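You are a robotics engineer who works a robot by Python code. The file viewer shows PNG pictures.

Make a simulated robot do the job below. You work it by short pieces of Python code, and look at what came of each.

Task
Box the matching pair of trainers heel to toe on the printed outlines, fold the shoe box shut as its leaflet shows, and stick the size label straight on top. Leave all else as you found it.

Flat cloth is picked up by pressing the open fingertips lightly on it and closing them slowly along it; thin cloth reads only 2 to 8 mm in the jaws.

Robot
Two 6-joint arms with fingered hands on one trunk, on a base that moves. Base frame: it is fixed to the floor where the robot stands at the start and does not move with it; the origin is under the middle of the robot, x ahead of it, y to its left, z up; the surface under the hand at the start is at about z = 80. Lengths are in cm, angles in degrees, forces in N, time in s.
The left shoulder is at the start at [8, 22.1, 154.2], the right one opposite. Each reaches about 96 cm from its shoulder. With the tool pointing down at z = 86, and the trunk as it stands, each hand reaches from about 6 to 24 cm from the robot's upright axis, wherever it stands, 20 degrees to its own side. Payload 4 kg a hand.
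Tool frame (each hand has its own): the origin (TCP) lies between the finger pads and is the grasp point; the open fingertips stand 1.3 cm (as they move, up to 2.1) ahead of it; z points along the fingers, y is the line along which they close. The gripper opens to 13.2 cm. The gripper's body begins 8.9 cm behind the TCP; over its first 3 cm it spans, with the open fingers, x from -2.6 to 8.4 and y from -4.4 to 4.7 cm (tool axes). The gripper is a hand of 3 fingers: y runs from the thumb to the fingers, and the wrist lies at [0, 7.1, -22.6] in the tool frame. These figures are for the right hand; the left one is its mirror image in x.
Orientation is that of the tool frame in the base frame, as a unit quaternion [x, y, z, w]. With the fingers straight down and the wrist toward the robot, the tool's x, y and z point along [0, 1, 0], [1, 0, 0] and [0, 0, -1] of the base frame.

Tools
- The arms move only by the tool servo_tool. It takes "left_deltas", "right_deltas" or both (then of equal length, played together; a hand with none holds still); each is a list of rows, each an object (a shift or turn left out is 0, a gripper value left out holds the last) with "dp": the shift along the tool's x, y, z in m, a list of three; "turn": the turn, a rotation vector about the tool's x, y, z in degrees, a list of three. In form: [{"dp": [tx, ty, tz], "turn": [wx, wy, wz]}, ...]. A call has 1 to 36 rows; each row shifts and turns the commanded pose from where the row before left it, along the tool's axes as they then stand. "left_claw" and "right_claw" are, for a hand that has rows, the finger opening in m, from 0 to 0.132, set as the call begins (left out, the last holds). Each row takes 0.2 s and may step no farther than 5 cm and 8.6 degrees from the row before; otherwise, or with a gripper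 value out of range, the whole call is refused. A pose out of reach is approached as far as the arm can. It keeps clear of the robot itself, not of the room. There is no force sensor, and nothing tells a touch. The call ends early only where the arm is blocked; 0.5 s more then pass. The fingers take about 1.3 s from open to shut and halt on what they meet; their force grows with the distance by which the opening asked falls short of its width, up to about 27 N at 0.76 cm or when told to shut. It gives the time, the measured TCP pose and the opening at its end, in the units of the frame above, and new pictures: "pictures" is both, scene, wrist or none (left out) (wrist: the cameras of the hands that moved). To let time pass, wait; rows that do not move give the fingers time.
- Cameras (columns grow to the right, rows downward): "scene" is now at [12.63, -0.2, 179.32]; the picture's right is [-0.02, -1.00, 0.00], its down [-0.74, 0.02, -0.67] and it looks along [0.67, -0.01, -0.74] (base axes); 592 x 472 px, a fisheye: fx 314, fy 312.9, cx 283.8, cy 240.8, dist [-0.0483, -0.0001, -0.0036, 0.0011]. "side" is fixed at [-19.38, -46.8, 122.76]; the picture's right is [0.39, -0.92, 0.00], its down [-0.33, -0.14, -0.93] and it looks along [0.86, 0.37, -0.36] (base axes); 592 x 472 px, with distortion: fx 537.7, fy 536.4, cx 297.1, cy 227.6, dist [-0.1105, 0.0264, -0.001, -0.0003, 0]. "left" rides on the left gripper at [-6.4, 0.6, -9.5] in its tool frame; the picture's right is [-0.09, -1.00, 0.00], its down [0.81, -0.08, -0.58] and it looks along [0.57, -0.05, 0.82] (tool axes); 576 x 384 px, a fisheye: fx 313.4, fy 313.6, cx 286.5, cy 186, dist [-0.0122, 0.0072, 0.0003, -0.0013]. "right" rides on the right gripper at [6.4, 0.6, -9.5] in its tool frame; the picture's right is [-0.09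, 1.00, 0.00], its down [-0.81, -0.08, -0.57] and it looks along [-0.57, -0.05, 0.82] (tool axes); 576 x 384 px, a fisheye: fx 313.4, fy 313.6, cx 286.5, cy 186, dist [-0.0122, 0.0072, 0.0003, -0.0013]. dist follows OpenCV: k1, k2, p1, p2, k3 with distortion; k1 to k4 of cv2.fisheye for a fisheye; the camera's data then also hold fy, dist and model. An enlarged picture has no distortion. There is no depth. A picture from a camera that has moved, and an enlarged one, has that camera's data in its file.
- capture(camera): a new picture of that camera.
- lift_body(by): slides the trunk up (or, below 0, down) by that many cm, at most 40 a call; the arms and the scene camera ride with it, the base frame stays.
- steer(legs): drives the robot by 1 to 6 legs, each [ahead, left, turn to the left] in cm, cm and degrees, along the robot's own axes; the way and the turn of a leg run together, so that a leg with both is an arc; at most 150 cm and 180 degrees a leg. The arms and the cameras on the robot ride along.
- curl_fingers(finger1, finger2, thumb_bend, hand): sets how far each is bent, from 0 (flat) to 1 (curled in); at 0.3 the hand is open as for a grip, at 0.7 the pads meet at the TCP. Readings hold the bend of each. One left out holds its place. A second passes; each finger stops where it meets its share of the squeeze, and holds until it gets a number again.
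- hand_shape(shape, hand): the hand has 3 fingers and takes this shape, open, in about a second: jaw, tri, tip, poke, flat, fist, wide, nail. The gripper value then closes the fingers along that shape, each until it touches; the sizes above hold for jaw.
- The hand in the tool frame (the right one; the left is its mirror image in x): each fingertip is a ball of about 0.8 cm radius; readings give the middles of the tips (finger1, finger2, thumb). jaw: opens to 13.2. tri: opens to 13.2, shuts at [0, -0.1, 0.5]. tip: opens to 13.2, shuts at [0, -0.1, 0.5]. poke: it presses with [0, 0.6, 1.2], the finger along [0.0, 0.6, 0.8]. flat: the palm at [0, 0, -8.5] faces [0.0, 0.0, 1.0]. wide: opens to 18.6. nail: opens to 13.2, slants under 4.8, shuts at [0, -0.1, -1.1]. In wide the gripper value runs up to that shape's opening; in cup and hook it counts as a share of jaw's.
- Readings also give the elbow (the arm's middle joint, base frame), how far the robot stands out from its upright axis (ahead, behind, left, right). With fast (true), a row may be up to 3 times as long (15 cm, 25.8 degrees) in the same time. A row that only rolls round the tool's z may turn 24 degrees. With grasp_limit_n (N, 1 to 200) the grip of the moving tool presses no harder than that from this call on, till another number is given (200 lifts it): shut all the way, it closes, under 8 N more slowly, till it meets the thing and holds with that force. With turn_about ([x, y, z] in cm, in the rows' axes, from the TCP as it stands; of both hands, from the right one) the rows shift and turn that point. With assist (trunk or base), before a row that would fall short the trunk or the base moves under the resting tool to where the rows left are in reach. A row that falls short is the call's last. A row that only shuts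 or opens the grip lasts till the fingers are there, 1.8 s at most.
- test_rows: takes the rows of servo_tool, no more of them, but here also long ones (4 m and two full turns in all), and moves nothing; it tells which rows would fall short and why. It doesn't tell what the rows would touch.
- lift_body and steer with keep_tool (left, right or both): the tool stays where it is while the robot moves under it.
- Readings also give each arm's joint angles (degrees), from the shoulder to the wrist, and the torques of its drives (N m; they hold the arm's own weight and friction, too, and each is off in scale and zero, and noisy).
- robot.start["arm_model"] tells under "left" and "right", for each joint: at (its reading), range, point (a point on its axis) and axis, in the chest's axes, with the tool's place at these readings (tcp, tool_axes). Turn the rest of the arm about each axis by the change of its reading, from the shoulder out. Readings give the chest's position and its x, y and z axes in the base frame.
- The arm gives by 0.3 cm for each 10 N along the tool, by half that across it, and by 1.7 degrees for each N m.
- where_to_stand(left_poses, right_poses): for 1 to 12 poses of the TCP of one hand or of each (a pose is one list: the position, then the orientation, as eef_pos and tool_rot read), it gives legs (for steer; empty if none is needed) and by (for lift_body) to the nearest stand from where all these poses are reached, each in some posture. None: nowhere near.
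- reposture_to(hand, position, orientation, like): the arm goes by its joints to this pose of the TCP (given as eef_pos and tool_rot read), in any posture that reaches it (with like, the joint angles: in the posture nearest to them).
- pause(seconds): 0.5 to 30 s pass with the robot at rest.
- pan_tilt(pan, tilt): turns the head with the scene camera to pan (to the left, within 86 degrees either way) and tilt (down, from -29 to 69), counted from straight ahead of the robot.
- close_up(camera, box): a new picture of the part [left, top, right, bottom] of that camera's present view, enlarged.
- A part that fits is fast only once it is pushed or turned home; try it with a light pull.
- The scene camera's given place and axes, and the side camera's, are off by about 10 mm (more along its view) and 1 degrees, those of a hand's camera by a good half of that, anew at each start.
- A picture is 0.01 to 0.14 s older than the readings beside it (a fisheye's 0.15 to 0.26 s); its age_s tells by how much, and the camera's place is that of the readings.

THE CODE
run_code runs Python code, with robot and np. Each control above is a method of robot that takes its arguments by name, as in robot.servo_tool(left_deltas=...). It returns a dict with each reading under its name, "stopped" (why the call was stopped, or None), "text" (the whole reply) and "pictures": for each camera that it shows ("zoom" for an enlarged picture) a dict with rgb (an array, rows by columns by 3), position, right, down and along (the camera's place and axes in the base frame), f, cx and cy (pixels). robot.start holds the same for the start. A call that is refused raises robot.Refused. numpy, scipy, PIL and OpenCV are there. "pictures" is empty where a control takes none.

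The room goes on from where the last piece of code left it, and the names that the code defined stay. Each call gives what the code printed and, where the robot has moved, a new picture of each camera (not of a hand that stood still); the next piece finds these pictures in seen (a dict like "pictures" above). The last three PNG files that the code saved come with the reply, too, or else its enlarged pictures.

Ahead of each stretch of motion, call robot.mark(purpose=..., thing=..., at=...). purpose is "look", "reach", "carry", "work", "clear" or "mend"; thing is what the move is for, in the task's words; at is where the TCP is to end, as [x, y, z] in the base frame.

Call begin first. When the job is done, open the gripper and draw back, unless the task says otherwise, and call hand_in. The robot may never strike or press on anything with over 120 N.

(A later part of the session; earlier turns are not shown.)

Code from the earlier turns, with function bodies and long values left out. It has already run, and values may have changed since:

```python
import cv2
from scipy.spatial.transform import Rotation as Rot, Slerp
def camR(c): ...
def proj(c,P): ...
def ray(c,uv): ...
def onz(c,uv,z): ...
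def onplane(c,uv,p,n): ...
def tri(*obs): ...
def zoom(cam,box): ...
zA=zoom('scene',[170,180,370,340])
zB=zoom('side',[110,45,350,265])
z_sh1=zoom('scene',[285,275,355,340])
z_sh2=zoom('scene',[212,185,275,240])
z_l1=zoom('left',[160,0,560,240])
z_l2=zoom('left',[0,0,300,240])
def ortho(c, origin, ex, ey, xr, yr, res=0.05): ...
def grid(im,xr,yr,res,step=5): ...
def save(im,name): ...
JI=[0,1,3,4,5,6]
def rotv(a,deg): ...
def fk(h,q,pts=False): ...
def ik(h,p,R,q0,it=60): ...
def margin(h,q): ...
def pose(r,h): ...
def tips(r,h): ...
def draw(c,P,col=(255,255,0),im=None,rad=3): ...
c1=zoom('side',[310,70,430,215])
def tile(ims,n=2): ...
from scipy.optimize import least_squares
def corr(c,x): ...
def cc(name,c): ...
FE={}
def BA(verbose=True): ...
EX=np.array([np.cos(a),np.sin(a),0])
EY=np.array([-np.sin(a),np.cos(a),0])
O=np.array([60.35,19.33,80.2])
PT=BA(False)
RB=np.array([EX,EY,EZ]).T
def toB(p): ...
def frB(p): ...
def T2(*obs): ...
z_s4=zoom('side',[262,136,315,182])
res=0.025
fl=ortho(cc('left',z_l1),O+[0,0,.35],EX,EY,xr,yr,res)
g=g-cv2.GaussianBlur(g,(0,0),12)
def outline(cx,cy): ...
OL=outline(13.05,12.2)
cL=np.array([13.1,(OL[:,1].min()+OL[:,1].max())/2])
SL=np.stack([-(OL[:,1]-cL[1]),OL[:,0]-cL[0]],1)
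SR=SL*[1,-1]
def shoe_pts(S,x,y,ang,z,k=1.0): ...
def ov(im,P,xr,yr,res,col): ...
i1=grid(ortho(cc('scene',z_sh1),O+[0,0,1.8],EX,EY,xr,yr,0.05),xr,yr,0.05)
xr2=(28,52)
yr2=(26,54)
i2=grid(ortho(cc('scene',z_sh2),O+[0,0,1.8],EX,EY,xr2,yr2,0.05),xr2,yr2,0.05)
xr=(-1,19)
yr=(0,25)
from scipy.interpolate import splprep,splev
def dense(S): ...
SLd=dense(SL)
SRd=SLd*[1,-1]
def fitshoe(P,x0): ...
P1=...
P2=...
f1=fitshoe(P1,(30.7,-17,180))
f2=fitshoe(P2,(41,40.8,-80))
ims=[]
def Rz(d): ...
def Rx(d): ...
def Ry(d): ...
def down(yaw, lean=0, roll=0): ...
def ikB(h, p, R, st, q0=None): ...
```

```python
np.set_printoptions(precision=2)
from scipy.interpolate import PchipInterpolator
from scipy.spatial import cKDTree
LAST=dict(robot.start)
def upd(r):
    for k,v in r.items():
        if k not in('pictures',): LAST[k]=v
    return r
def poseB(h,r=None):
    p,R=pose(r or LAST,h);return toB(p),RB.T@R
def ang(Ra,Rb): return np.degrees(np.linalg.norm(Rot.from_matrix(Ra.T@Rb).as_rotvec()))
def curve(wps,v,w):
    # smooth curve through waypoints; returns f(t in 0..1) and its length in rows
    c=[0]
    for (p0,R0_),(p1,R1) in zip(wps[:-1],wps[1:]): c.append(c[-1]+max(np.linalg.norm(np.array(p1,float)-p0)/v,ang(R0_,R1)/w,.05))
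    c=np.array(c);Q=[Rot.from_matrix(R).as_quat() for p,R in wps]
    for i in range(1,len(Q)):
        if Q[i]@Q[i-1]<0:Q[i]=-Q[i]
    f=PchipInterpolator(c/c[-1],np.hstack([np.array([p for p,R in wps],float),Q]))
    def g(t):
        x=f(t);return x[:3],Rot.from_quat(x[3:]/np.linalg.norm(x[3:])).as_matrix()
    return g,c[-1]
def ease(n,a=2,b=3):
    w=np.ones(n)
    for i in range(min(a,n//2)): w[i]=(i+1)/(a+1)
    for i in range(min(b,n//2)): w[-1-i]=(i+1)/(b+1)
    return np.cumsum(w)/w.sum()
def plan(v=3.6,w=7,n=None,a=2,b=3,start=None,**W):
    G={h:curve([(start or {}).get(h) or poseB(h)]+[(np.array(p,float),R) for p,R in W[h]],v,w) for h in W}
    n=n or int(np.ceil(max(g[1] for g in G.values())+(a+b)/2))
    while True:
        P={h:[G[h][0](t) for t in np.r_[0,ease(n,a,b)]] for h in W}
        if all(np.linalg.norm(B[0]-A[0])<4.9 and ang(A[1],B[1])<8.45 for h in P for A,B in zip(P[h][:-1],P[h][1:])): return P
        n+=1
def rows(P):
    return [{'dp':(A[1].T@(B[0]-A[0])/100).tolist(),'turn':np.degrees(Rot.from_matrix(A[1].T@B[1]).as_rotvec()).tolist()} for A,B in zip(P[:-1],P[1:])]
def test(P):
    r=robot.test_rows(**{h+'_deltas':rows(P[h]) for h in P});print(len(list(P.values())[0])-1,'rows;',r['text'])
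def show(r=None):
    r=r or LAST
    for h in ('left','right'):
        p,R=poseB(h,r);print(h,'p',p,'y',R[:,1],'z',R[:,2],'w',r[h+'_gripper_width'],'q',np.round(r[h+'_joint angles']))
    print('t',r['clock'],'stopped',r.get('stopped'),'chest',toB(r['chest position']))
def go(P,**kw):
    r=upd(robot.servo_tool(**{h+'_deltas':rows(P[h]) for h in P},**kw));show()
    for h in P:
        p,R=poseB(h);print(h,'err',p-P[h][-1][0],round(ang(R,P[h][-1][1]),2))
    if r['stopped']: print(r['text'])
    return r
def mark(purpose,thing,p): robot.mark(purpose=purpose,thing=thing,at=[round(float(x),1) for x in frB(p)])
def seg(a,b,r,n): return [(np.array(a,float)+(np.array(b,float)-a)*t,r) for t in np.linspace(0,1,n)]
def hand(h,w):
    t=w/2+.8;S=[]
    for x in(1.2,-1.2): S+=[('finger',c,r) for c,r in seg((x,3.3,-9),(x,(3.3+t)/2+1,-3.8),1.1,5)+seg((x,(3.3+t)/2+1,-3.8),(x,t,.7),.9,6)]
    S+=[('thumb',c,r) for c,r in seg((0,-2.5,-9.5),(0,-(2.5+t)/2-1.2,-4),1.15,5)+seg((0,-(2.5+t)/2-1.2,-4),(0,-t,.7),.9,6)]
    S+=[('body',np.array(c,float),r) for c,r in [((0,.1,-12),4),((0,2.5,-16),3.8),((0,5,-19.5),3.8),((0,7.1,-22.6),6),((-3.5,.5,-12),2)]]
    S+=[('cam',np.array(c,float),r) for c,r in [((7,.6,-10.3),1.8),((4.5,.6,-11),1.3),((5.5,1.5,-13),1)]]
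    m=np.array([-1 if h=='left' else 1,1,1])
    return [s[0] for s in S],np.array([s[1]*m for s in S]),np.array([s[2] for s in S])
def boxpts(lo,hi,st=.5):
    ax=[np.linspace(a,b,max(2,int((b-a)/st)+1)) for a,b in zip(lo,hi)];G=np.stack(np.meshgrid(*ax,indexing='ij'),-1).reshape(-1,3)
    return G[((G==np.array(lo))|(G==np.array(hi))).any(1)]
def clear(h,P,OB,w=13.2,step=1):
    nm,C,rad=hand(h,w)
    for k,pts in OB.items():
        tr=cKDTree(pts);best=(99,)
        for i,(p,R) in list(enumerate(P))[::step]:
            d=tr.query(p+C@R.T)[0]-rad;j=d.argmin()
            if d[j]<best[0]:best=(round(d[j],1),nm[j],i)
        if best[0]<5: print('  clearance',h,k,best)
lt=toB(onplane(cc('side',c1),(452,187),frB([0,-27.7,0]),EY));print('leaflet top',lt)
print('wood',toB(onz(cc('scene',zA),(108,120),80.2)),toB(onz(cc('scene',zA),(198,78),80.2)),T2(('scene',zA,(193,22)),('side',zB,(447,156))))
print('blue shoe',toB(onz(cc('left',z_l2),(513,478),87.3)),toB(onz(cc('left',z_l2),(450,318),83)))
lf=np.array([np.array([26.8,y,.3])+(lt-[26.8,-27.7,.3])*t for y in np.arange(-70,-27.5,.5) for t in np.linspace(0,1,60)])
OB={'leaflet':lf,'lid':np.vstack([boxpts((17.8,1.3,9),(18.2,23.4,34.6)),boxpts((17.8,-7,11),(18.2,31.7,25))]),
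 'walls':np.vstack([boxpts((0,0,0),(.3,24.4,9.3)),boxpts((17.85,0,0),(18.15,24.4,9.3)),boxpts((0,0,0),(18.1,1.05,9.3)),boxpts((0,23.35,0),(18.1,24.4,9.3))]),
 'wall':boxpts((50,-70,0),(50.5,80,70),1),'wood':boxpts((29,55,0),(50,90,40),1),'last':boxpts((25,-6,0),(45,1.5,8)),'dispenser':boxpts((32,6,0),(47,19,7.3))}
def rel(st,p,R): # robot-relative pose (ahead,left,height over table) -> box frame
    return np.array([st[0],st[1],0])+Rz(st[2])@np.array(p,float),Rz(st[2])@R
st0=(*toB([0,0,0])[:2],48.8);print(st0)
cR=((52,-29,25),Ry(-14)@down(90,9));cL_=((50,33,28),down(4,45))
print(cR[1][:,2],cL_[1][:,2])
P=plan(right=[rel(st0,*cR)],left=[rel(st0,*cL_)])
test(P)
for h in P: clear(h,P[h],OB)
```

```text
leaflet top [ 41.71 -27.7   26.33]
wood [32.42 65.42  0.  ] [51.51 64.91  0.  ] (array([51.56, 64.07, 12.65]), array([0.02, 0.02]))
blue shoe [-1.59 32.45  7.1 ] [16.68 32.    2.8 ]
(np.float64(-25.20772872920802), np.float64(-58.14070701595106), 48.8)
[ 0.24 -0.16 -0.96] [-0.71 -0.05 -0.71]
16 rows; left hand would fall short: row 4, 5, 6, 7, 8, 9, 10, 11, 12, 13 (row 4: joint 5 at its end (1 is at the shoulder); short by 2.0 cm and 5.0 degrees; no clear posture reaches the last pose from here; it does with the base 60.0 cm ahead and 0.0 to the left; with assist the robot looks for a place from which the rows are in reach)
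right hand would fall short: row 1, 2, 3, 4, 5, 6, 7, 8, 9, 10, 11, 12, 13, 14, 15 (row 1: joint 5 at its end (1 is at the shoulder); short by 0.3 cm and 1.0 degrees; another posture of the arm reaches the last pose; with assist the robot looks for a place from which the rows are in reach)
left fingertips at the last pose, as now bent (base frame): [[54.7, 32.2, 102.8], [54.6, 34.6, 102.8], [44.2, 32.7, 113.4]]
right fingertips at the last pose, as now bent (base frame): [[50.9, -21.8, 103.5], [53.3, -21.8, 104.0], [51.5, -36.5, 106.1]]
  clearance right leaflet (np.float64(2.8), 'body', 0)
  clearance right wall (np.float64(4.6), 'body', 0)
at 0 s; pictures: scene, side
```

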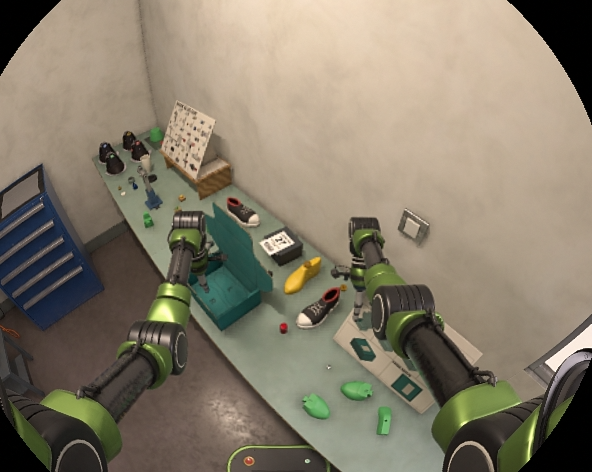

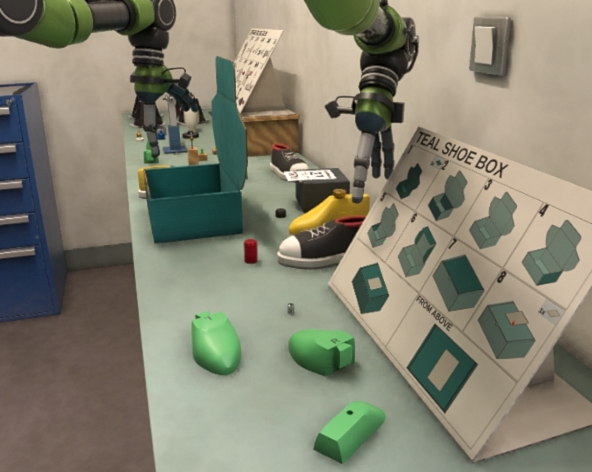

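```python
def stand(r=None):
    r=r or LAST;cp=toB(r['chest position']);ax=RB.T@np.array(r['chest axes'][0]);hd=np.degrees(np.arctan2(ax[1],ax[0]))
    b=cp-Rz(hd)@[0.69,0,0];return (b[0],b[1],hd,r['chest position'][2])
def chk(P,st=None,q0=None,every=3):
    st=st or stand();out={}
    for h in P:
        q=np.array((q0 or {}).get(h,LAST[h+'_joint angles']),float);Q=[];E=[]
        for p,R in P[h]:
            q,e=ikB(h,p,R,st,q);Q.append(q.copy());E.append(e)
        Q=np.array(Q);M=[margin(h,q) for q in Q];out[h]=Q[-1]
        print(h,'min margin %.1f at %d, max err %.2f, max step %.1f'%(min(M),np.argmin(M),max(E),np.abs(np.diff(Q,axis=0)).max()),'end',np.round(Q[-1][JI]))
        if every: print(np.round(Q[::every][:,JI]).astype(int).tolist())
    return out
cR=((52,-28,24),Ry(-18)@down(90,9));cL_=((50,33,27),down(4,-45))
P=plan(right=[rel(st0,(61,-23,18.5),Ry(-10)@down(12,0)),rel(st0,*cR)],left=[rel(st0,*cL_)])
chk(P);test(P)
for h in P: clear(h,P[h],OB)
# the drive
stG=(-26,12.2,0)
def legfor(s0,s1):
    th=np.radians(s1[2]-s0[2]);D=(Rz(-s0[2])@np.r_[np.array(s1[:2])-s0[:2],0])[:2]
    V=np.eye(2) if abs(th)<1e-4 else np.array([[np.sin(th),-(1-np.cos(th))],[1-np.cos(th),np.sin(th)]])/th
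    return [*np.linalg.solve(V,D).tolist(),float(np.degrees(th))]
leg=legfor(st0,stG);print(leg)
def arc(s0,leg,t):
    th=np.radians(leg[2])*t+1e-9;V=np.array([[np.sin(th),-(1-np.cos(th))],[1-np.cos(th),np.sin(th)]])/th
    d=Rz(s0[2])@np.r_[V@np.array(leg[:2])*t,0];return (s0[0]+d[0],s0[1]+d[1],s0[2]+leg[2]*t)
for h,c in(('left',cL_),('right',cR)):
    clear(h,[rel(arc(st0,leg,t),*c) for t in np.linspace(0,1,40)],OB)
    print('straight');clear(h,[rel(np.array(st0)*(1-t)+np.array(stG)*t,*c) for t in np.linspace(0,1,40)],OB)
```

```text
right min margin -9.4 at 5, max err 0.01, max step 15.2 end [ -7.  -0. 109. -51. -96. -87.]
[[1, 50, 23, -1, -113, -2], [0, 29, 64, -8, -123, -12], [-3, 21, 79, -22, -124, -31], [-5, 14, 91, -36, -118, -51], [-6, 6, 102, -46, -108, -71], [-7, 1, 108, -51, -97, -85]]
left min margin 2.0 at 10, max err 0.00, max step 7.2 end [  18.   -6.  122.    1. -111.  -14.]
[[0, 37, 55, 0, -104, 0], [1, 28, 70, 0, -108, -1], [4, 18, 88, 0, -112, -3], [8, 9, 102, 0, -113, -6], [13, 1, 113, 0, -113, -10], [18, -5, 121, 1, -111, -13]]
16 rows; right hand would fall short: row 1, 2, 3, 4, 5, 6, 7, 8, 9, 10, 11, 12, 13, 14, 15 (row 1: joint 5 at its end (1 is at the shoulder); short by 0.6 cm and 2.0 degrees; another posture of the arm reaches the last pose; with assist the robot looks for a place from which the rows are in reach)
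left fingertips at the last pose, as now bent (base frame): [[55.5, 32.3, 112.2], [55.3, 34.7, 112.2], [44.8, 32.7, 101.8]]
right fingertips at the last pose, as now bent (base frame): [[51.1, -20.8, 102.4], [53.3, -20.8, 103.1], [51.5, -35.5, 105.1]]
  clearance right leaflet (np.float64(2.8), 'body', 0)
  clearance right wall (np.float64(4.6), 'body', 0)
[29.21152986747428, 66.37352720879493, -48.8]
straight
  clearance right leaflet (np.float64(3.5), 'thumb', 0)
straight
  clearance right leaflet (np.float64(1.9), 'thumb', 11)
at 0 s; pictures: scene, side
```

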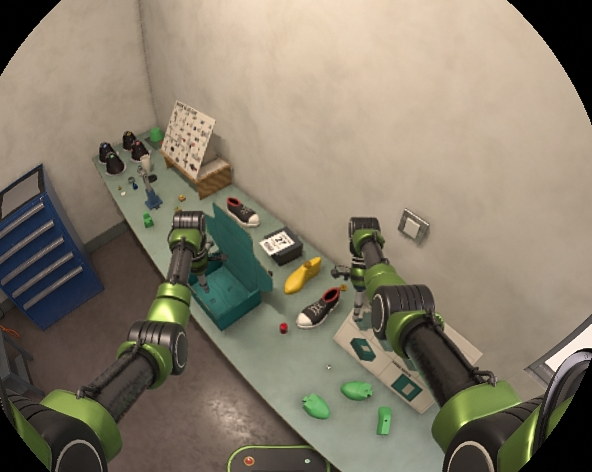

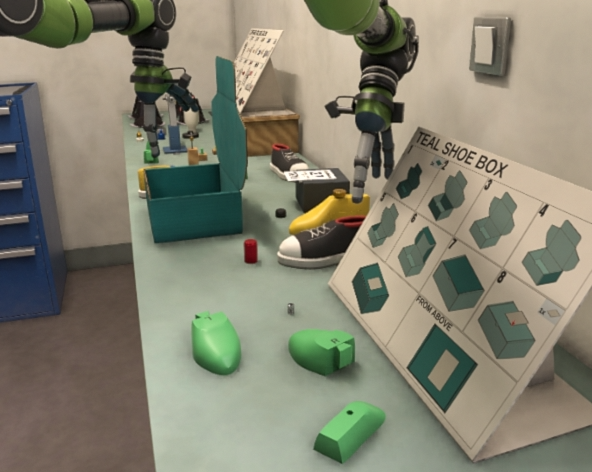

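```python
def fkB(h,q,st):
    C=Rz(st[2])@Ry(-0.22);cp=np.array([st[0],st[1],0])+Rz(st[2])@[0.69,0,0]+[0,0,st[3]-O[2]]
    p,R=fk(h,q);return cp+C@p,C@R
def jway(h,p,R,n=6,st=None,frm=None,q0=None,qg=None):
    # waypoints along a straight joint path from the present (or frm) pose to (p,R)
    st=st or stand();a=frm or poseB(h)
    qa,e=ikB(h,*a,st,np.array(LAST[h+'_joint angles'] if q0 is None else q0,float))
    qb,e=ikB(h,p,R,st,qg)
    return [fkB(h,qa+(qb-qa)*t,st) for t in np.linspace(0,1,n+1)[1:-1]]+[(np.array(p,float),R)]
cR=((51,-26,24),Ry(-18)@down(90,9));cL_=((50,33,26),down(4,-46))
P=plan(right=jway('right',*rel(st0,*cR)),left=jway('left',*rel(st0,*cL_)))
chk(P);test(P)
for h in P: clear(h,P[h],OB);print(np.array([p for p,R in P[h][::3]]))
for h,c in(('left',cL_),('right',cR)):
    clear(h,[rel(arc(st0,leg,t),*c) for t in np.linspace(0,1,40)],OB)
```

```text
right min margin 1.8 at 0, max err 0.01, max step 6.4 end [-10.  -1. 110. -52. -98. -85.]
[[1, 50, 23, -1, -113, -2], [0, 43, 34, -7, -111, -12], [-2, 33, 51, -17, -108, -28], [-5, 23, 69, -28, -105, -45], [-7, 12, 87, -38, -102, -63], [-10, 2, 105, -49, -99, -80]]
left min margin 6.8 at 17, max err 0.00, max step 5.1 end [  18.   -7.  121.    1. -108.  -14.]
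[[0, 37, 55, 0, -104, 0], [3, 30, 65, 0, -104, -2], [7, 20, 80, 1, -105, -5], [11, 11, 94, 1, -106, -8], [15, 2, 107, 1, -107, -11], [18, -5, 118, 1, -108, -13]]
17 rows; every row is in reach
left fingertips at the last pose, as now bent (base frame): [[55.4, 32.3, 111.4], [55.2, 34.7, 111.4], [44.9, 32.8, 100.7]]
right fingertips at the last pose, as now bent (base frame): [[50.1, -18.8, 102.4], [52.3, -18.8, 103.2], [50.5, -33.5, 105.1]]
  clearance right leaflet (np.float64(-0.6), 'thumb', 8)
  clearance right wall (np.float64(4.6), 'body', 0)
[[ 34.73 -25.64  16.91]
 [ 34.9  -24.63  15.46]
 [ 34.32 -24.55  14.72]
 [ 32.8  -26.06  15.51]
 [ 30.7  -29.7   18.15]
 [ 28.55 -35.06  22.46]]
[[  6.23  11.2   20.89]
 [  2.52  11.17  20.26]
 [ -2.98  10.04  20.26]
 [ -8.08   7.87  21.3 ]
 [-12.6    5.03  23.12]
 [-16.21   2.08  25.31]]
  clearance right lid (np.float64(3.4), 'finger', 36)
at 0 s; pictures: scene, side
```

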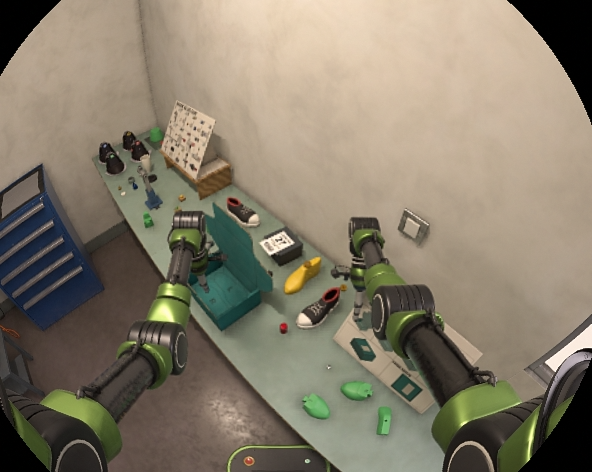

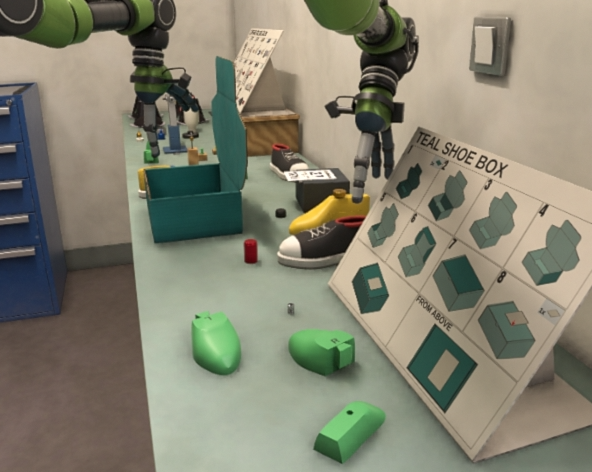

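```python
cR=((49,-27,23),Ry(-22)@down(75,5))
m=rel(st0,(54,-23,20),Ry(-27)@down(15,0))
qm,_=ikB('right',*m,stand(),np.array(LAST['right_joint angles']))
P=plan(right=jway('right',*m,n=3)+jway('right',*rel(st0,*cR),n=3,frm=m,q0=qm),left=jway('left',*rel(st0,*cL_)))
chk(P);test(P)
for h in P: clear(h,P[h],OB,w=10);print(np.array([p for p,R in P[h][::3]]))
for h,c in(('left',cL_),('right',cR)):
    clear(h,[rel(arc(st0,leg,t),*c) for t in np.linspace(0,1,40)],OB,w=9)
```

```text
right min margin -3.3 at 6, max err 0.01, max step 17.1 end [  -6.   -4.  113.  -45. -103.  -73.]
[[1, 50, 23, -1, -113, -2], [0, 32, 55, -5, -115, -7], [-1, 6, 99, -10, -118, -15], [-3, 3, 104, -21, -114, -33], [-4, 0, 108, -32, -108, -52], [-6, -3, 112, -42, -104, -69]]
left min margin 6.8 at 17, max err 0.00, max step 5.1 end [  18.   -7.  121.    1. -108.  -14.]
[[0, 37, 55, 0, -104, 0], [3, 30, 65, 0, -104, -2], [7, 20, 80, 1, -105, -5], [11, 11, 94, 1, -106, -8], [15, 2, 107, 1, -107, -11], [18, -5, 118, 1, -108, -13]]
17 rows; right hand would fall short: row 3, 4, 5, 6, 7, 10, 11, 12, 13, 14, 15, 16 (row 3: joint 5 at its end (1 is at the shoulder); short by 1.0 cm and 7.0 degrees; another posture of the arm reaches the last pose; with assist the robot looks for a place from which the rows are in reach)
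left fingertips at the last pose, as now bent (base frame): [[55.4, 32.3, 111.4], [55.2, 34.7, 111.4], [44.9, 32.8, 100.7]]
right fingertips at the last pose, as now bent (base frame): [[49.8, -19.6, 102.6], [52.0, -20.2, 103.4], [46.8, -34.3, 102.9]]
  clearance right leaflet (np.float64(2.4), 'thumb', 3)
  clearance right wall (np.float64(4.6), 'body', 0)
[[ 34.73 -25.64  16.91]
 [ 33.69 -26.22  15.27]
 [ 27.76 -32.46  19.83]
 [ 27.6  -33.64  20.64]
 [ 27.41 -35.61  21.51]
 [ 27.38 -38.21  22.63]]
[[  6.23  11.2   20.89]
 [  2.52  11.17  20.26]
 [ -2.98  10.04  20.26]
 [ -8.08   7.87  21.3 ]
 [-12.6    5.03  23.12]
 [-16.21   2.08  25.31]]
  clearance right lid (np.float64(3.4), 'finger', 39)
at 0 s; pictures: scene, side
```

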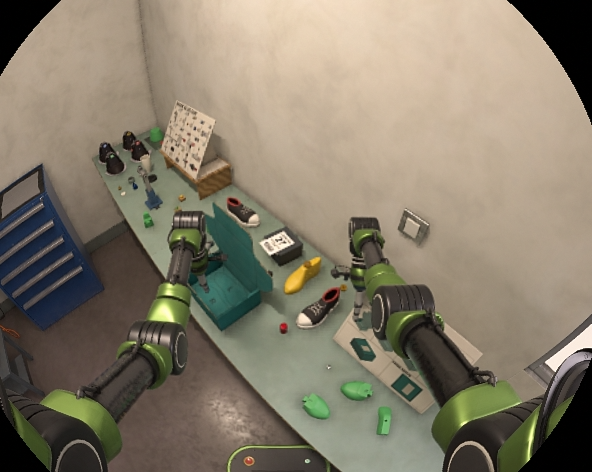

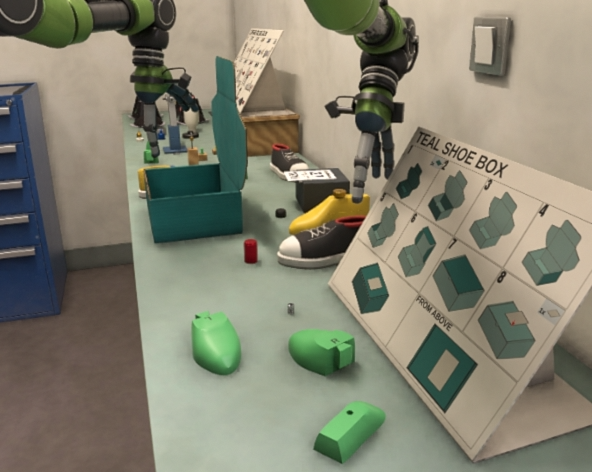

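```python
TR={k:cKDTree(v) for k,v in OB.items()};ALL=cKDTree(np.vstack(list(OB.values())))
def mind(h,P,w):
    nm,C,rad=hand(h,w);return min((ALL.query(p+C@R.T)[0]-rad).min() for p,R in P)
stS=stand();qa,_=ikB('right',*poseB('right'),stS,np.array(LAST['right_joint angles']))
rng=np.random.default_rng(0);out=[]
for i in range(500):
    qb=np.array([rng.uniform(-10,2),rng.uniform(0,35),0,rng.uniform(75,115),rng.uniform(-45,0),rng.uniform(-110,-95),0]);qb[6]=qb[4]*rng.uniform(1,1.8)
    pe,Re=fkB('right',qb,(*stG,146))
    if not 15<pe[2]<21: continue
    d1=mind('right',[fkB('right',qa+(qb-qa)*t,stS) for t in np.linspace(.15,1,8)],10)
    d2=mind('right',[fkB('right',qb,(*arc(st0,leg,t),154)) for t in np.linspace(0,1,10)]+[(pe,Re)],9)
    out.append((min(d1,d2),d1,d2,qb,pe,Re))
out.sort(key=lambda t:-t[0])
for o in out[:8]: print(np.round(o[:3],1),np.round(o[3]),o[4],o[5][:,1],o[5][:,2])
```

```text
[2.7 2.7 3.8] [ -10.   18.    0.   90.   -5. -105.   -8.] [40.83 -0.54 17.48] [0.69 0.27 0.68] [ 0.67  0.12 -0.73]
[2.4 2.4 4.7] [  -8.   11.    0.  104.   -4. -105.   -5.] [38.11 -2.7  21.  ] [0.62 0.2  0.76] [ 0.76  0.1  -0.64]
[2.4 2.4 3.6] [  -8.   17.    0.   89.   -8. -103.  -11.] [41.05 -3.09 16.56] [0.68 0.3  0.67] [ 0.68  0.1  -0.73]
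[2.2 2.2 5.1] [  -5.   10.    0.  103.   -3. -109.   -5.] [35.68 -5.69 18.14] [0.71 0.15 0.69] [ 0.69  0.06 -0.72]
[2.2 2.2 5.3] [  -7.   15.    0.   97.  -12. -107.  -20.] [39.5  -4.28 19.71] [0.63 0.42 0.66] [ 0.68  0.12 -0.72]
[1.8 1.8 4.1] [  -8.   10.    0.  102.  -13. -100.  -21.] [38.78 -3.97 20.11] [0.52 0.47 0.72] [ 0.76  0.14 -0.64]
[1.8 1.8 4.3] [  -9.   13.    0.   95.  -16. -105.  -19.] [38.18 -5.   16.75] [0.64 0.46 0.61] [ 0.67  0.06 -0.74]
[1.6 1.6 3.3] [  -8.   16.    0.   94.  -17. -100.  -22.] [41.92 -4.76 19.36] [0.55 0.51 0.66] [ 0.73  0.09 -0.68]
at 0 s; pictures: none, as the robot has not moved
```

```python
def armS(h,q,st,w):
    C=Rz(st[2])@Ry(-0.22);cp=np.array([st[0],st[1],0])+Rz(st[2])@[0.69,0,0]+[0,0,st[3]-O[2]]
    p,R,Pj,A=fk(h,q,True);nm,c,rad=hand(h,w)
    el,wr=Pj[2],Pj[4];F=np.array([el+(wr-el)*t for t in np.linspace(0,1,10)])
    return np.vstack([p+c@R.T,F])@C.T+cp,np.r_[rad,7,7,np.full(8,5.5)],nm+['forearm']*10
def mindq(h,qs,sts,w,tr=None):
    return min(((tr or ALL).query(S)[0]-r).min() for S,r,_ in (armS(h,q,s,w) for q,s in zip(qs,sts)))
out=[]
for i in range(500):
    qb=np.array([rng.uniform(-4,7),rng.uniform(-12,10),0,rng.uniform(95,120),rng.uniform(-50,-30),rng.uniform(-108,-95),rng.uniform(-85,-55)])
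    pe,Re=fkB('right',qb,(*stG,146))
    if not 14<pe[2]<21: continue
    qm=qa+(qb-qa)*np.array([0,1,0,1,0,1,0])*rng.uniform(.5,1);qm[0]=rng.uniform(-12,0);qm[1]+=rng.uniform(0,8)
    qs=[(1-t)**2*qa+2*t*(1-t)*qm+t*t*qb for t in np.linspace(.08,1,12)]
    d1=mindq('right',qs,[stS]*12,13.2)
    if d1<2.5: continue
    d2=mindq('right',[qb]*11,[(*arc(st0,leg,t),154) for t in np.linspace(0,1,10)]+[(*stG,146)],13.2)
    out.append((min(d1,d2),d1,d2,qb,pe,Re,qm))
out.sort(key=lambda t:-t[0])
for o in out[:8]: print(np.round(o[:3],1),np.round(o[3]),o[4],o[5][:,1],o[5][:,2],np.round(o[6]))
```

```text
[3.9 3.9 4.2] [  -1.   -4.    0.  119.  -39. -106.  -60.] [ 24.34 -16.85  18.93] [0.48 0.85 0.22] [ 0.52 -0.08 -0.85] [ -12.   21.    0.   85.   -1. -109.   -2.]
[3.6 3.6 4.3] [ -1.  -3.   0. 116. -37. -98. -82.] [ 25.04 -15.37  16.84] [0.15 0.98 0.11] [ 0.39  0.05 -0.92] [ -12.   22.    0.   85.   -1. -103.   -2.]
[3.6 3.6 5.9] [   4.   -9.    0.  119.  -49. -105.  -81.] [ 16.63 -22.33  15.81] [ 0.39  0.92 -0.06] [ 0.25 -0.17 -0.95] [ -11.    9.    0.   92.   -1. -107.   -2.]
[3.4 4.  3.4] [  -1.    5.    0.  114.  -37. -107.  -72.] [ 28.96 -14.72  20.92] [0.34 0.92 0.21] [ 0.46  0.03 -0.89] [ -11.   23.    0.   80.   -1. -110.   -2.]
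[3.4 3.4 3.9] [   0.    7.    0.  110.  -34. -106.  -83.] [ 28.59 -14.59  18.77] [0.21 0.96 0.17] [ 0.32  0.1  -0.94] [ -12.   13.    0.  108.   -1. -106.   -2.]
[3.4 3.4 4.3] [   3.   -7.    0.  117.  -35. -105.  -67.] [ 20.16 -17.86  14.3 ] [0.47 0.86 0.19] [ 0.39 -0.   -0.92] [ -10.   10.    0.   95.   -1. -107.   -2.]
[3.3 3.6 3.3] [  -2.   -5.    0.  113.  -38. -108.  -56.] [ 22.51 -16.09  14.23] [0.54 0.82 0.19] [ 0.43 -0.08 -0.9 ] [ -11.   -1.    0.  113.   -1. -108.   -2.]
[3.3 3.3 4.4] [   2.   -3.    0.  118.  -31. -101.  -77.] [ 24.87 -14.94  17.88] [0.24 0.94 0.24] [ 0.43  0.12 -0.89] [ -10.   21.    0.   82.   -1. -106.   -2.]
at 0 s; pictures: none, as the robot has not moved
```

```python
qb=np.array([0,-3,0,117,-38,-101,-76.]);qm=np.array([-11,21,0,85,-1,-105,-2.])
qs=[(1-t)**2*qa+2*t*(1-t)*qm+t*t*qb for t in np.linspace(0,1,9)[1:]]
print(mindq('right',qs,[stS]*9,13.2),mindq('right',[qb]*11,[(*arc(st0,leg,t),154) for t in np.linspace(0,1,10)]+[(*stG,146)],13.2),fkB('right',qb,(*stG,146))[0])
P=plan(right=[fkB('right',q,stS) for q in qs],left=jway('left',*rel(st0,*cL_)))
qe=chk(P,every=0)
dl=mindq('left',[qe['left']]*21,[(*arc(st0,leg,t),154) for t in np.linspace(0,1,20)]+[(*stG,146)],13.2);print('left',dl)
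r=robot.test_rows(**{h+'_deltas':rows(P[h]) for h in P});print(r['text'])
if 'every row is in reach' in r['text'] and dl>3:
    mark('reach','trainers',P['right'][-1][0])
    go(P)
```

```text
3.452004702965907 4.815666017813996 [ 24.47 -16.39  17.5 ]
right min margin 1.8 at 0, max err 0.01, max step 9.5 end [  -0.   -3.  117.  -38. -101.  -76.]
left min margin 6.8 at 16, max err 0.00, max step 5.6 end [  18.   -7.  121.    1. -108.  -14.]
left 4.220531757134467
every row is in reach
left fingertips at the last pose, as now bent (base frame): [[55.4, 32.3, 111.3], [55.2, 34.7, 111.3], [44.9, 32.7, 100.7]]
right fingertips at the last pose, as now bent (base frame): [[51.3, -21.1, 106.1], [53.4, -21.9, 107.0], [48.3, -35.7, 104.6]]
left p [-17.17   1.23  26.19] y [0.42 0.55 0.72] z [ 0.43  0.57 -0.7 ] w 13.19 q [  18.   -7.    0.  121.    2. -109.  -14.]
right p [ 29.27 -39.06  25.68] y [-0.54  0.83  0.14] z [ 0.27  0.32 -0.91] w 13.22 q [  -0.   -3.    0.  118.  -38. -101.  -76.]
t 4.7 stopped None chest [-25.06 -57.98  74.13]
right err [-0.26 -0.08  0.04] 0.21
left err [-0.07  0.01  0.19] 0.1
at 5 s; pictures: scene, right, left, side
```

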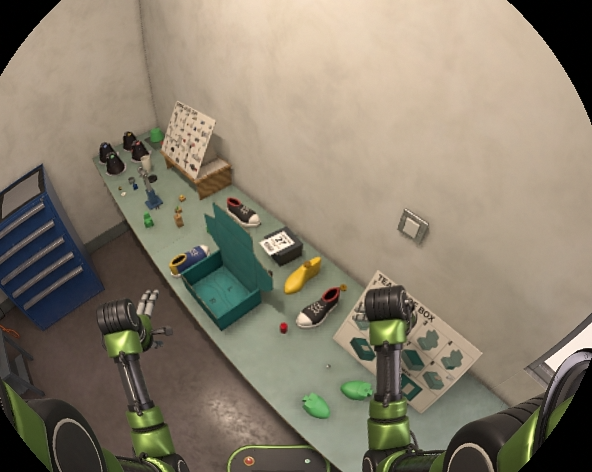

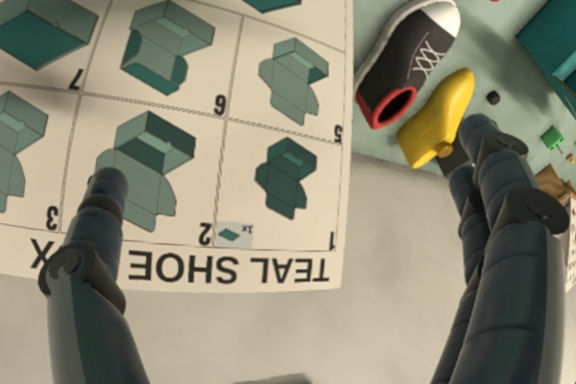

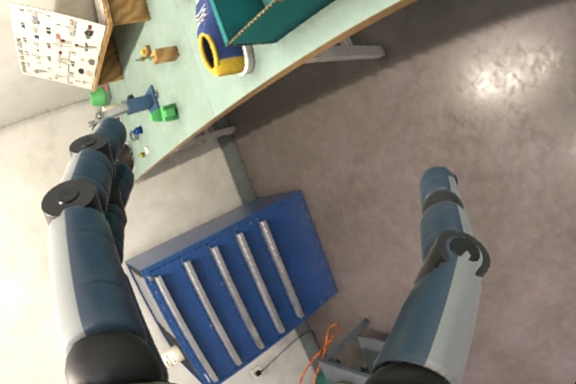

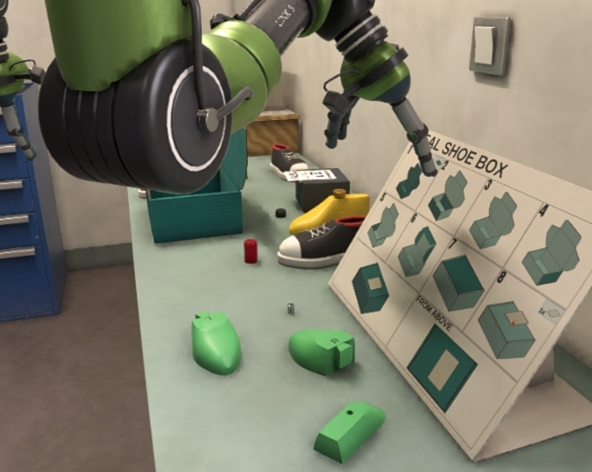

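```python
S1=dict(seen)
cl=cc('left',seen['left'])
for uv in [(384,52),(345,55),(310,58),(236,130)]: print(uv,toB(onz(cl,uv,3)))
zf=zoom('left',[280,0,420,100])
zr=zoom('right',[0,0,360,300]);zs=zoom('side',[320,120,592,465]);zt=zoom('scene',[325,262,490,420])
up=lt-[26.8,-27.7,.3];up/=np.linalg.norm(up)
i1=ortho(cc('side',zs),frB([26.8,-27.6,.3]),RB@up,EY,(-1,31),(-42,1),0.04)
save(i1,'a.png');save(np.ascontiguousarray(zr['rgb'][::-1,::-1]),'b.png');save(zf['rgb'],'c.png')
```

```text
(384, 52) [  6.42  47.4  -77.2 ]
(345, 55) [ 12.5   65.28 -77.2 ]
(310, 58) [ 19.29  84.07 -77.2 ]
(236, 130) [  5.45 163.65 -77.2 ]
at 5 s; pictures: a.png, b.png, c.png
```

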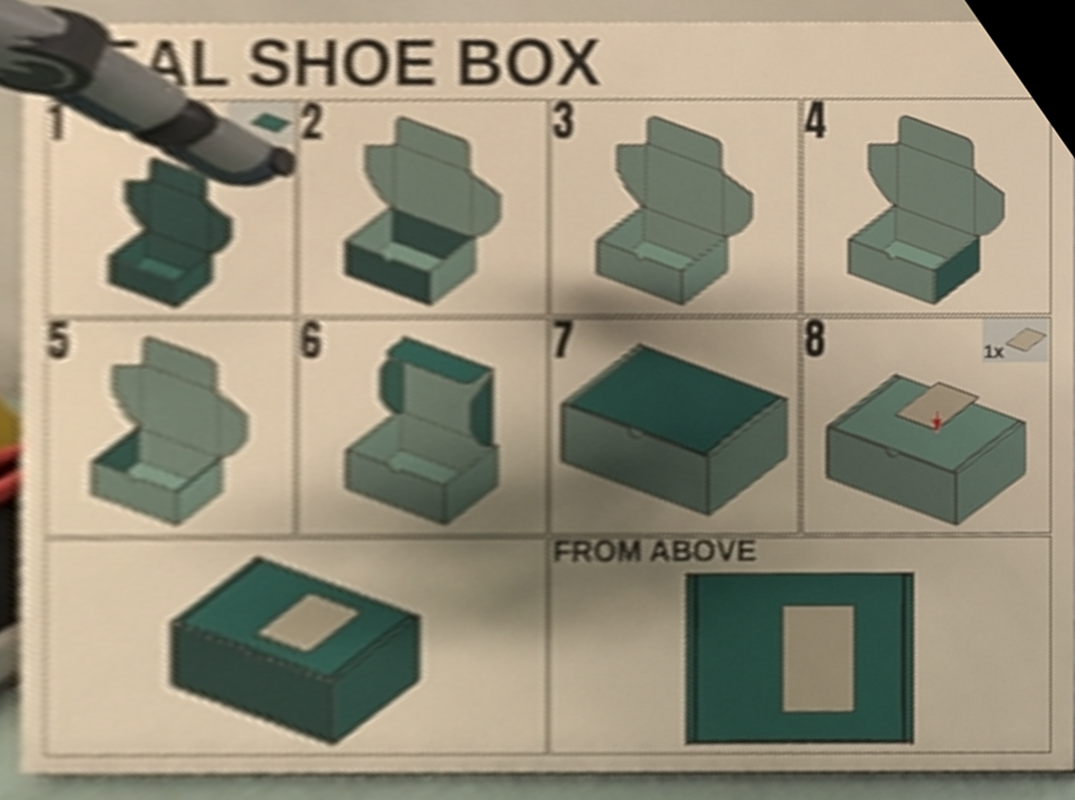

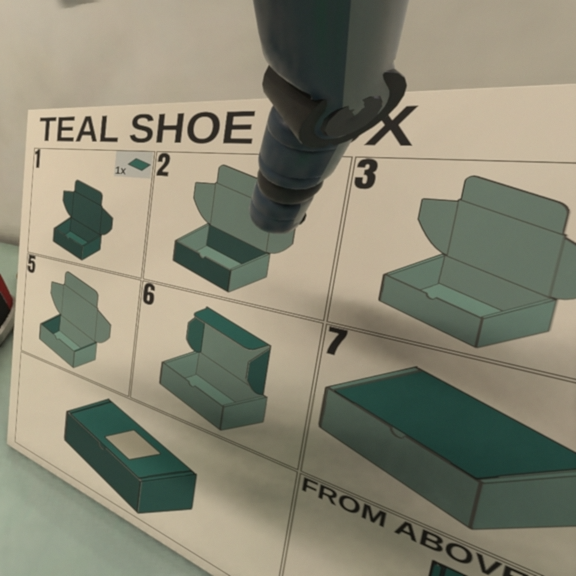

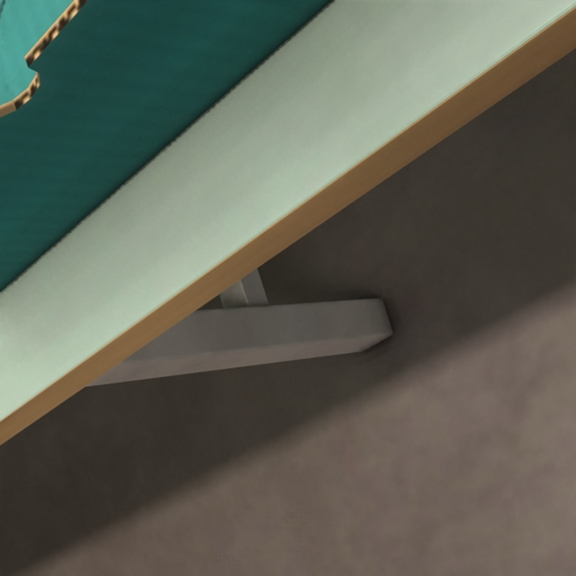

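```python
mark('reach','trainers',(24.5,-16.4,25.5))
r=upd(robot.steer(legs=[leg]));show();print(r['robot x, y, heading'],stand(),r['head pan, tilt'])
```

```text
left p [23.58 44.27 26.37] y [0.7  0.05 0.72] z [ 0.71  0.05 -0.7 ] w 13.19 q [  18.   -7.    0.  121.    2. -109.  -14.]
right p [ 23.96 -17.07  25.71] y [0.27 0.95 0.14] z [ 0.42  0.01 -0.91] w 13.22 q [  -0.   -3.    0.  118.  -38. -101.  -76.]
t 8.8 stopped None chest [-26.05  11.39  74.07]
[51.66, 46.74, -48.9] (np.float64(-26.738586273502964), np.float64(11.386689314477781), np.float64(0.045752538545134544), 154.27) [-1.3, 47.4]
at 9 s; pictures: scene, right, left, side
```

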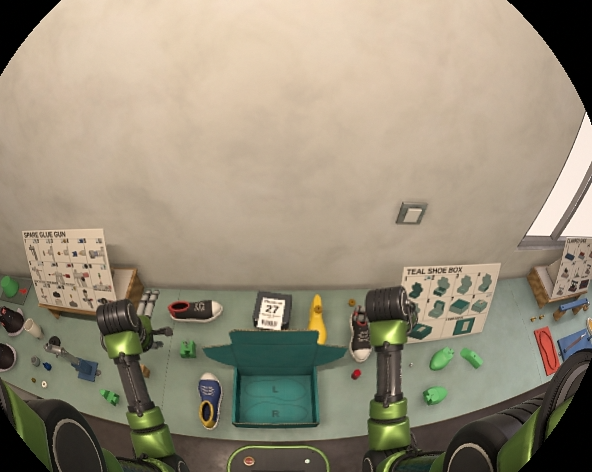

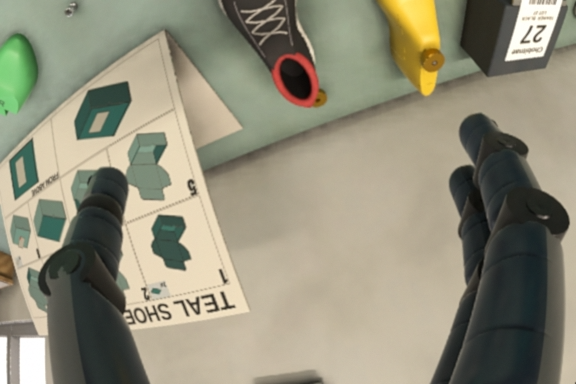

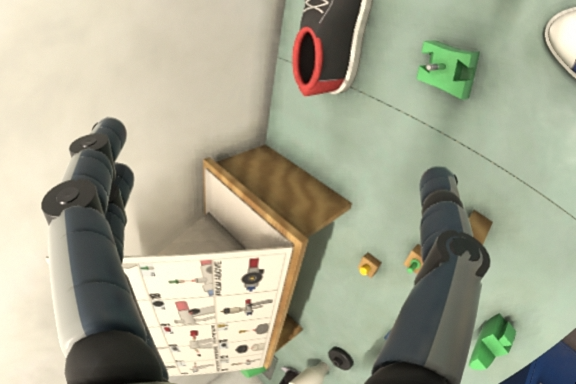

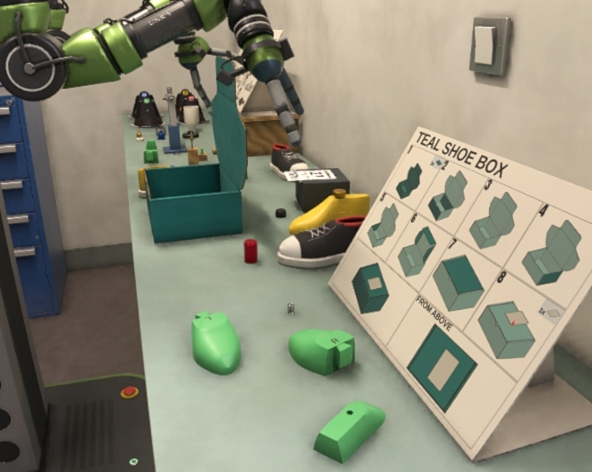

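```python
S2=dict(seen)
g1=zoom('scene',[200,318,352,440]);g2=zoom('scene',[245,280,385,385]);g3=zoom('scene',[155,280,235,362])
g4=zoom('right',[200,0,576,130]);g5=zoom('left',[270,0,500,130])
Pk=np.array([PT[k] for k in PT])
save(tile([draw(cc('scene',g1),Pk),draw(cc('scene',g2),Pk)]),'a.png')
x=f2['R'];s2=frB(shoe_pts(SR,x[0],x[1],x[2],1.8,x[3]));x=f1['L'];s1=frB(shoe_pts(SL,x[0],x[1],x[2],1.8,x[3]))
save(tile([draw(cc('scene',g3),s2,rad=1),draw(cc('left',g5),s2,rad=1)]),'b.png')
save(draw(cc('right',g4),s1,rad=1,im=draw(cc('right',g4),Pk)),'c.png')
```

```text
at 9 s; pictures: a.png, b.png, c.png
```

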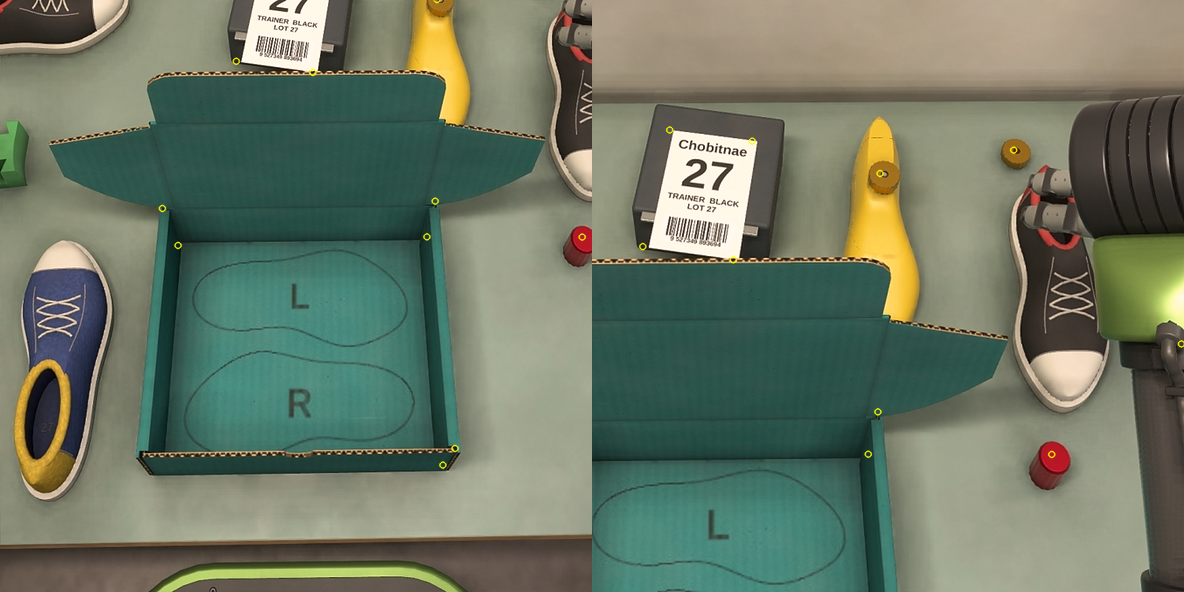

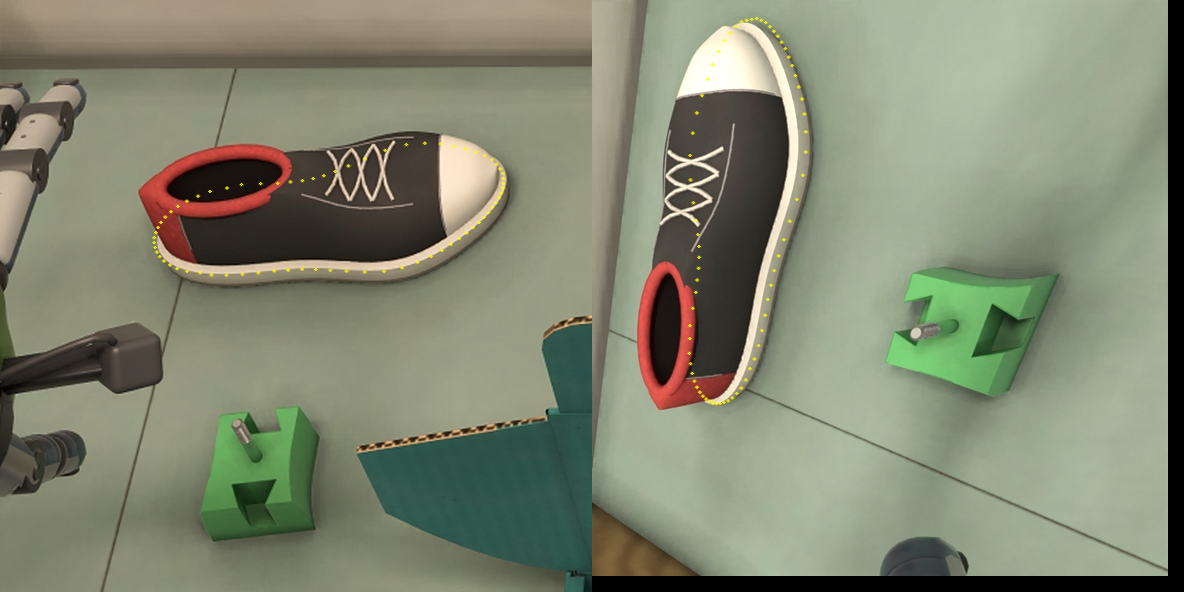

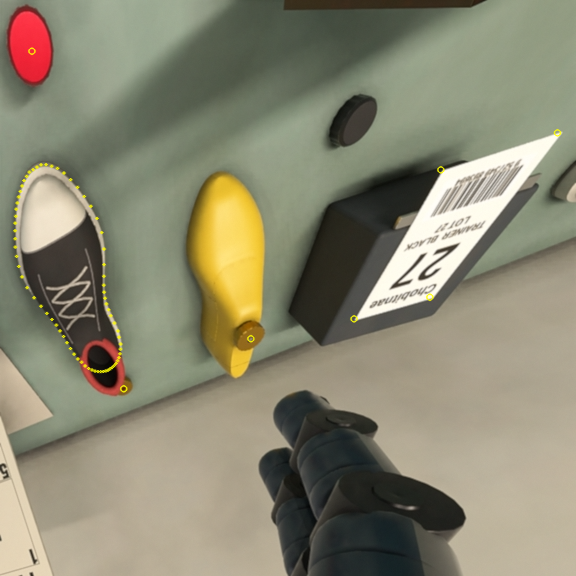

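```python
FE['FRT'].append(('scene',g1,(458,449)));FE['BRT'].append(('scene',g2,(292,417)));FE['BLfloor'].append(('scene',g1,(177,242)))
for k,uv in dict(labFL=(57,247),labBL=(81,131),labBR=(164,142),knob=(292,174),nut=(424,151),red=(462,457)).items(): FE[k].append(('scene',g2,uv))
for k,uv in dict(red=(30,44),knob=(250,333),labFL=(559,132),labFR=(443,168),labBR=(356,321),labBL=(433,298)).items(): FE[k].append(('right',g4,uv))
FE['s2heel']=[('scene',g3,(139,190)),('left',g5,(68,408))]
FE['s2col']=[('scene',g3,(270,199)),('left',g5,(96,287)),('scene',z_sh2,(244,249)),('side',z_s4,(208,138))]
FE['s2cap']=[('scene',g3,(445,238)),('left',g5,(190,96)),('scene',z_sh2,(340,382))]
FE['s2line']=[('scene',g3,(413,204)),('left',g5,(142,124)),('scene',z_sh2,(327,331)),('side',z_s4,(307,273))]
FE['pin']=[('scene',g3,(238,425)),('left',g5,(324,333))]
PT=BA()
for f in PT: print(f,toB(PT[f]))
xr=(-3,22);yr=(-2,27)
i1=grid(ortho(cc('scene',g1),O+[0,0,.35],EX,EY,xr,yr,0.05),xr,yr,0.05)
i2=grid(ortho(cc('scene',g1),O+[0,0,9.2],EX,EY,xr,yr,0.05),xr,yr,0.05)
save(tile([ov(i1,OL,xr,yr,.05,(255,255,0)),i2]),'a.png')
x=f2['R'];s2=frB(shoe_pts(SR,x[0],x[1],x[2],1.8,x[3]));x=f1['L'];s1=frB(shoe_pts(SL,x[0],x[1],x[2],1.8,x[3]))
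save(tile([draw(cc('scene',g3),s2,rad=1),draw(cc('left',g5),s2,rad=1)]),'b.png')
g6=zoom('right',[205,0,335,115]);g7=zoom('scene',[335,295,395,370])
save(tile([draw(cc('right',g6),s1,rad=1),draw(cc('scene',g7),s1,rad=1)]),'c.png')
```

```text
scene [ 0.08 -0.53  1.08 -0.21  0.26 -0.89]
side [-0.18  0.14  0.65  0.   -0.22 -0.23]
left [ 0.37  0.12 -1.18  0.63  0.18 -0.26]
right [ 0.14  0.01  0.6   0.22 -0.27 -0.18]
table 80.36599393121173
known [0.1, 0.11, 0.09, 0.03, 0.08, 0.04, 0.11, 0.04, 0.19, 0.16, 0.24, 0.05, 0.17, 0.07, 0.15, 0.23]
FRT [60.17 19.29 89.57] [0.02, 0.02, 0.03, 0.03]
BRT [71.92  5.55 89.69] [0.16, 0.07, 0.2]
FRB [60.4  19.2  80.39] [0.07, 0.08]
BRB [72.12  5.64 80.41] [0.09, 0.1]
BLfloor [89.44 21.46 80.61] [0.19, 0.07, 0.23]
BLtop [89.63 21.47 89.56] [0.18, 0.26, 0.03]
nut [ 77.77 -25.07  81.85] [0.01, 0.05, 0.06]
leaf [ 57.2  -18.99  80.59] [0.07, 0.02, 0.05]
leaf2 [ 56.84 -19.87  81.25] [0.06, 0.02, 0.05]
spring [ 46.63 -16.86  81.62] [0.07, 0.04, 0.05]
R [ 36.36 -27.67  84.08] [0.03, 0.03]
red [60.83 -2.34 84.33] [0.02, 0.13, 0.09, 0.07]
knob [ 84.03 -11.35  88.31] [0.11, 0.07, 0.07, 0.48]
labFL [95.03  6.68 87.66] [0.09, 0.04, 0.06, 0.04]
labFR [88.74  2.72 87.56] [0.03, 0.01, 0.02]
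labBR [94.76 -6.87 87.81] [0.01, 0.08, 0.07, 0.16]
labBL [101.11  -2.87  87.77] [0.04, 0.04, 0.05, 0.08]
s2heel [123.4   22.73  87.22] [0.04, 0.04]
s2col [117.66  18.38  87.35] [0.16, 0.08, 0.06, 0.05]
s2cap [111.28  12.4   82.22] [0.09, 0.11, 0.05]
s2line [112.64  13.04  85.25] [0.05, 0.09, 0.03, 0.01]
pin [108.58  27.18  87.13] [0.02, 0.01]
FRT [-0.09 -0.16  9.37]
BRT [17.99 -0.37  9.49]
FRB [ 0.13 -0.04  0.19]
BRB [18.05 -0.16  0.21]
BLfloor [17.56 23.29  0.41]
BLtop [17.68 23.44  9.36]
nut [ 44.88 -16.14   1.65]
leaf [ 26.76 -27.61   0.39]
leaf2 [ 27.18 -28.46   1.05]
spring [ 18.2  -34.16   1.42]
R [ 19.56 -49.     3.88]
red [ 16.62 -13.91   4.13]
knob [38.68 -2.39  8.11]
labFL [32.36 17.76  7.46]
labFR [31.2  10.43  7.36]
labBR [42.38  8.64  7.61]
labBL [43.56 16.05  7.57]
s2heel [38.98 49.68  7.02]
s2col [38.47 42.5   7.15]
s2cap [38.76 33.75  2.02]
s2line [39.17 35.2   5.05]
pin [25.86 41.46  6.93]
at 9 s; pictures: a.png, b.png, c.png
```

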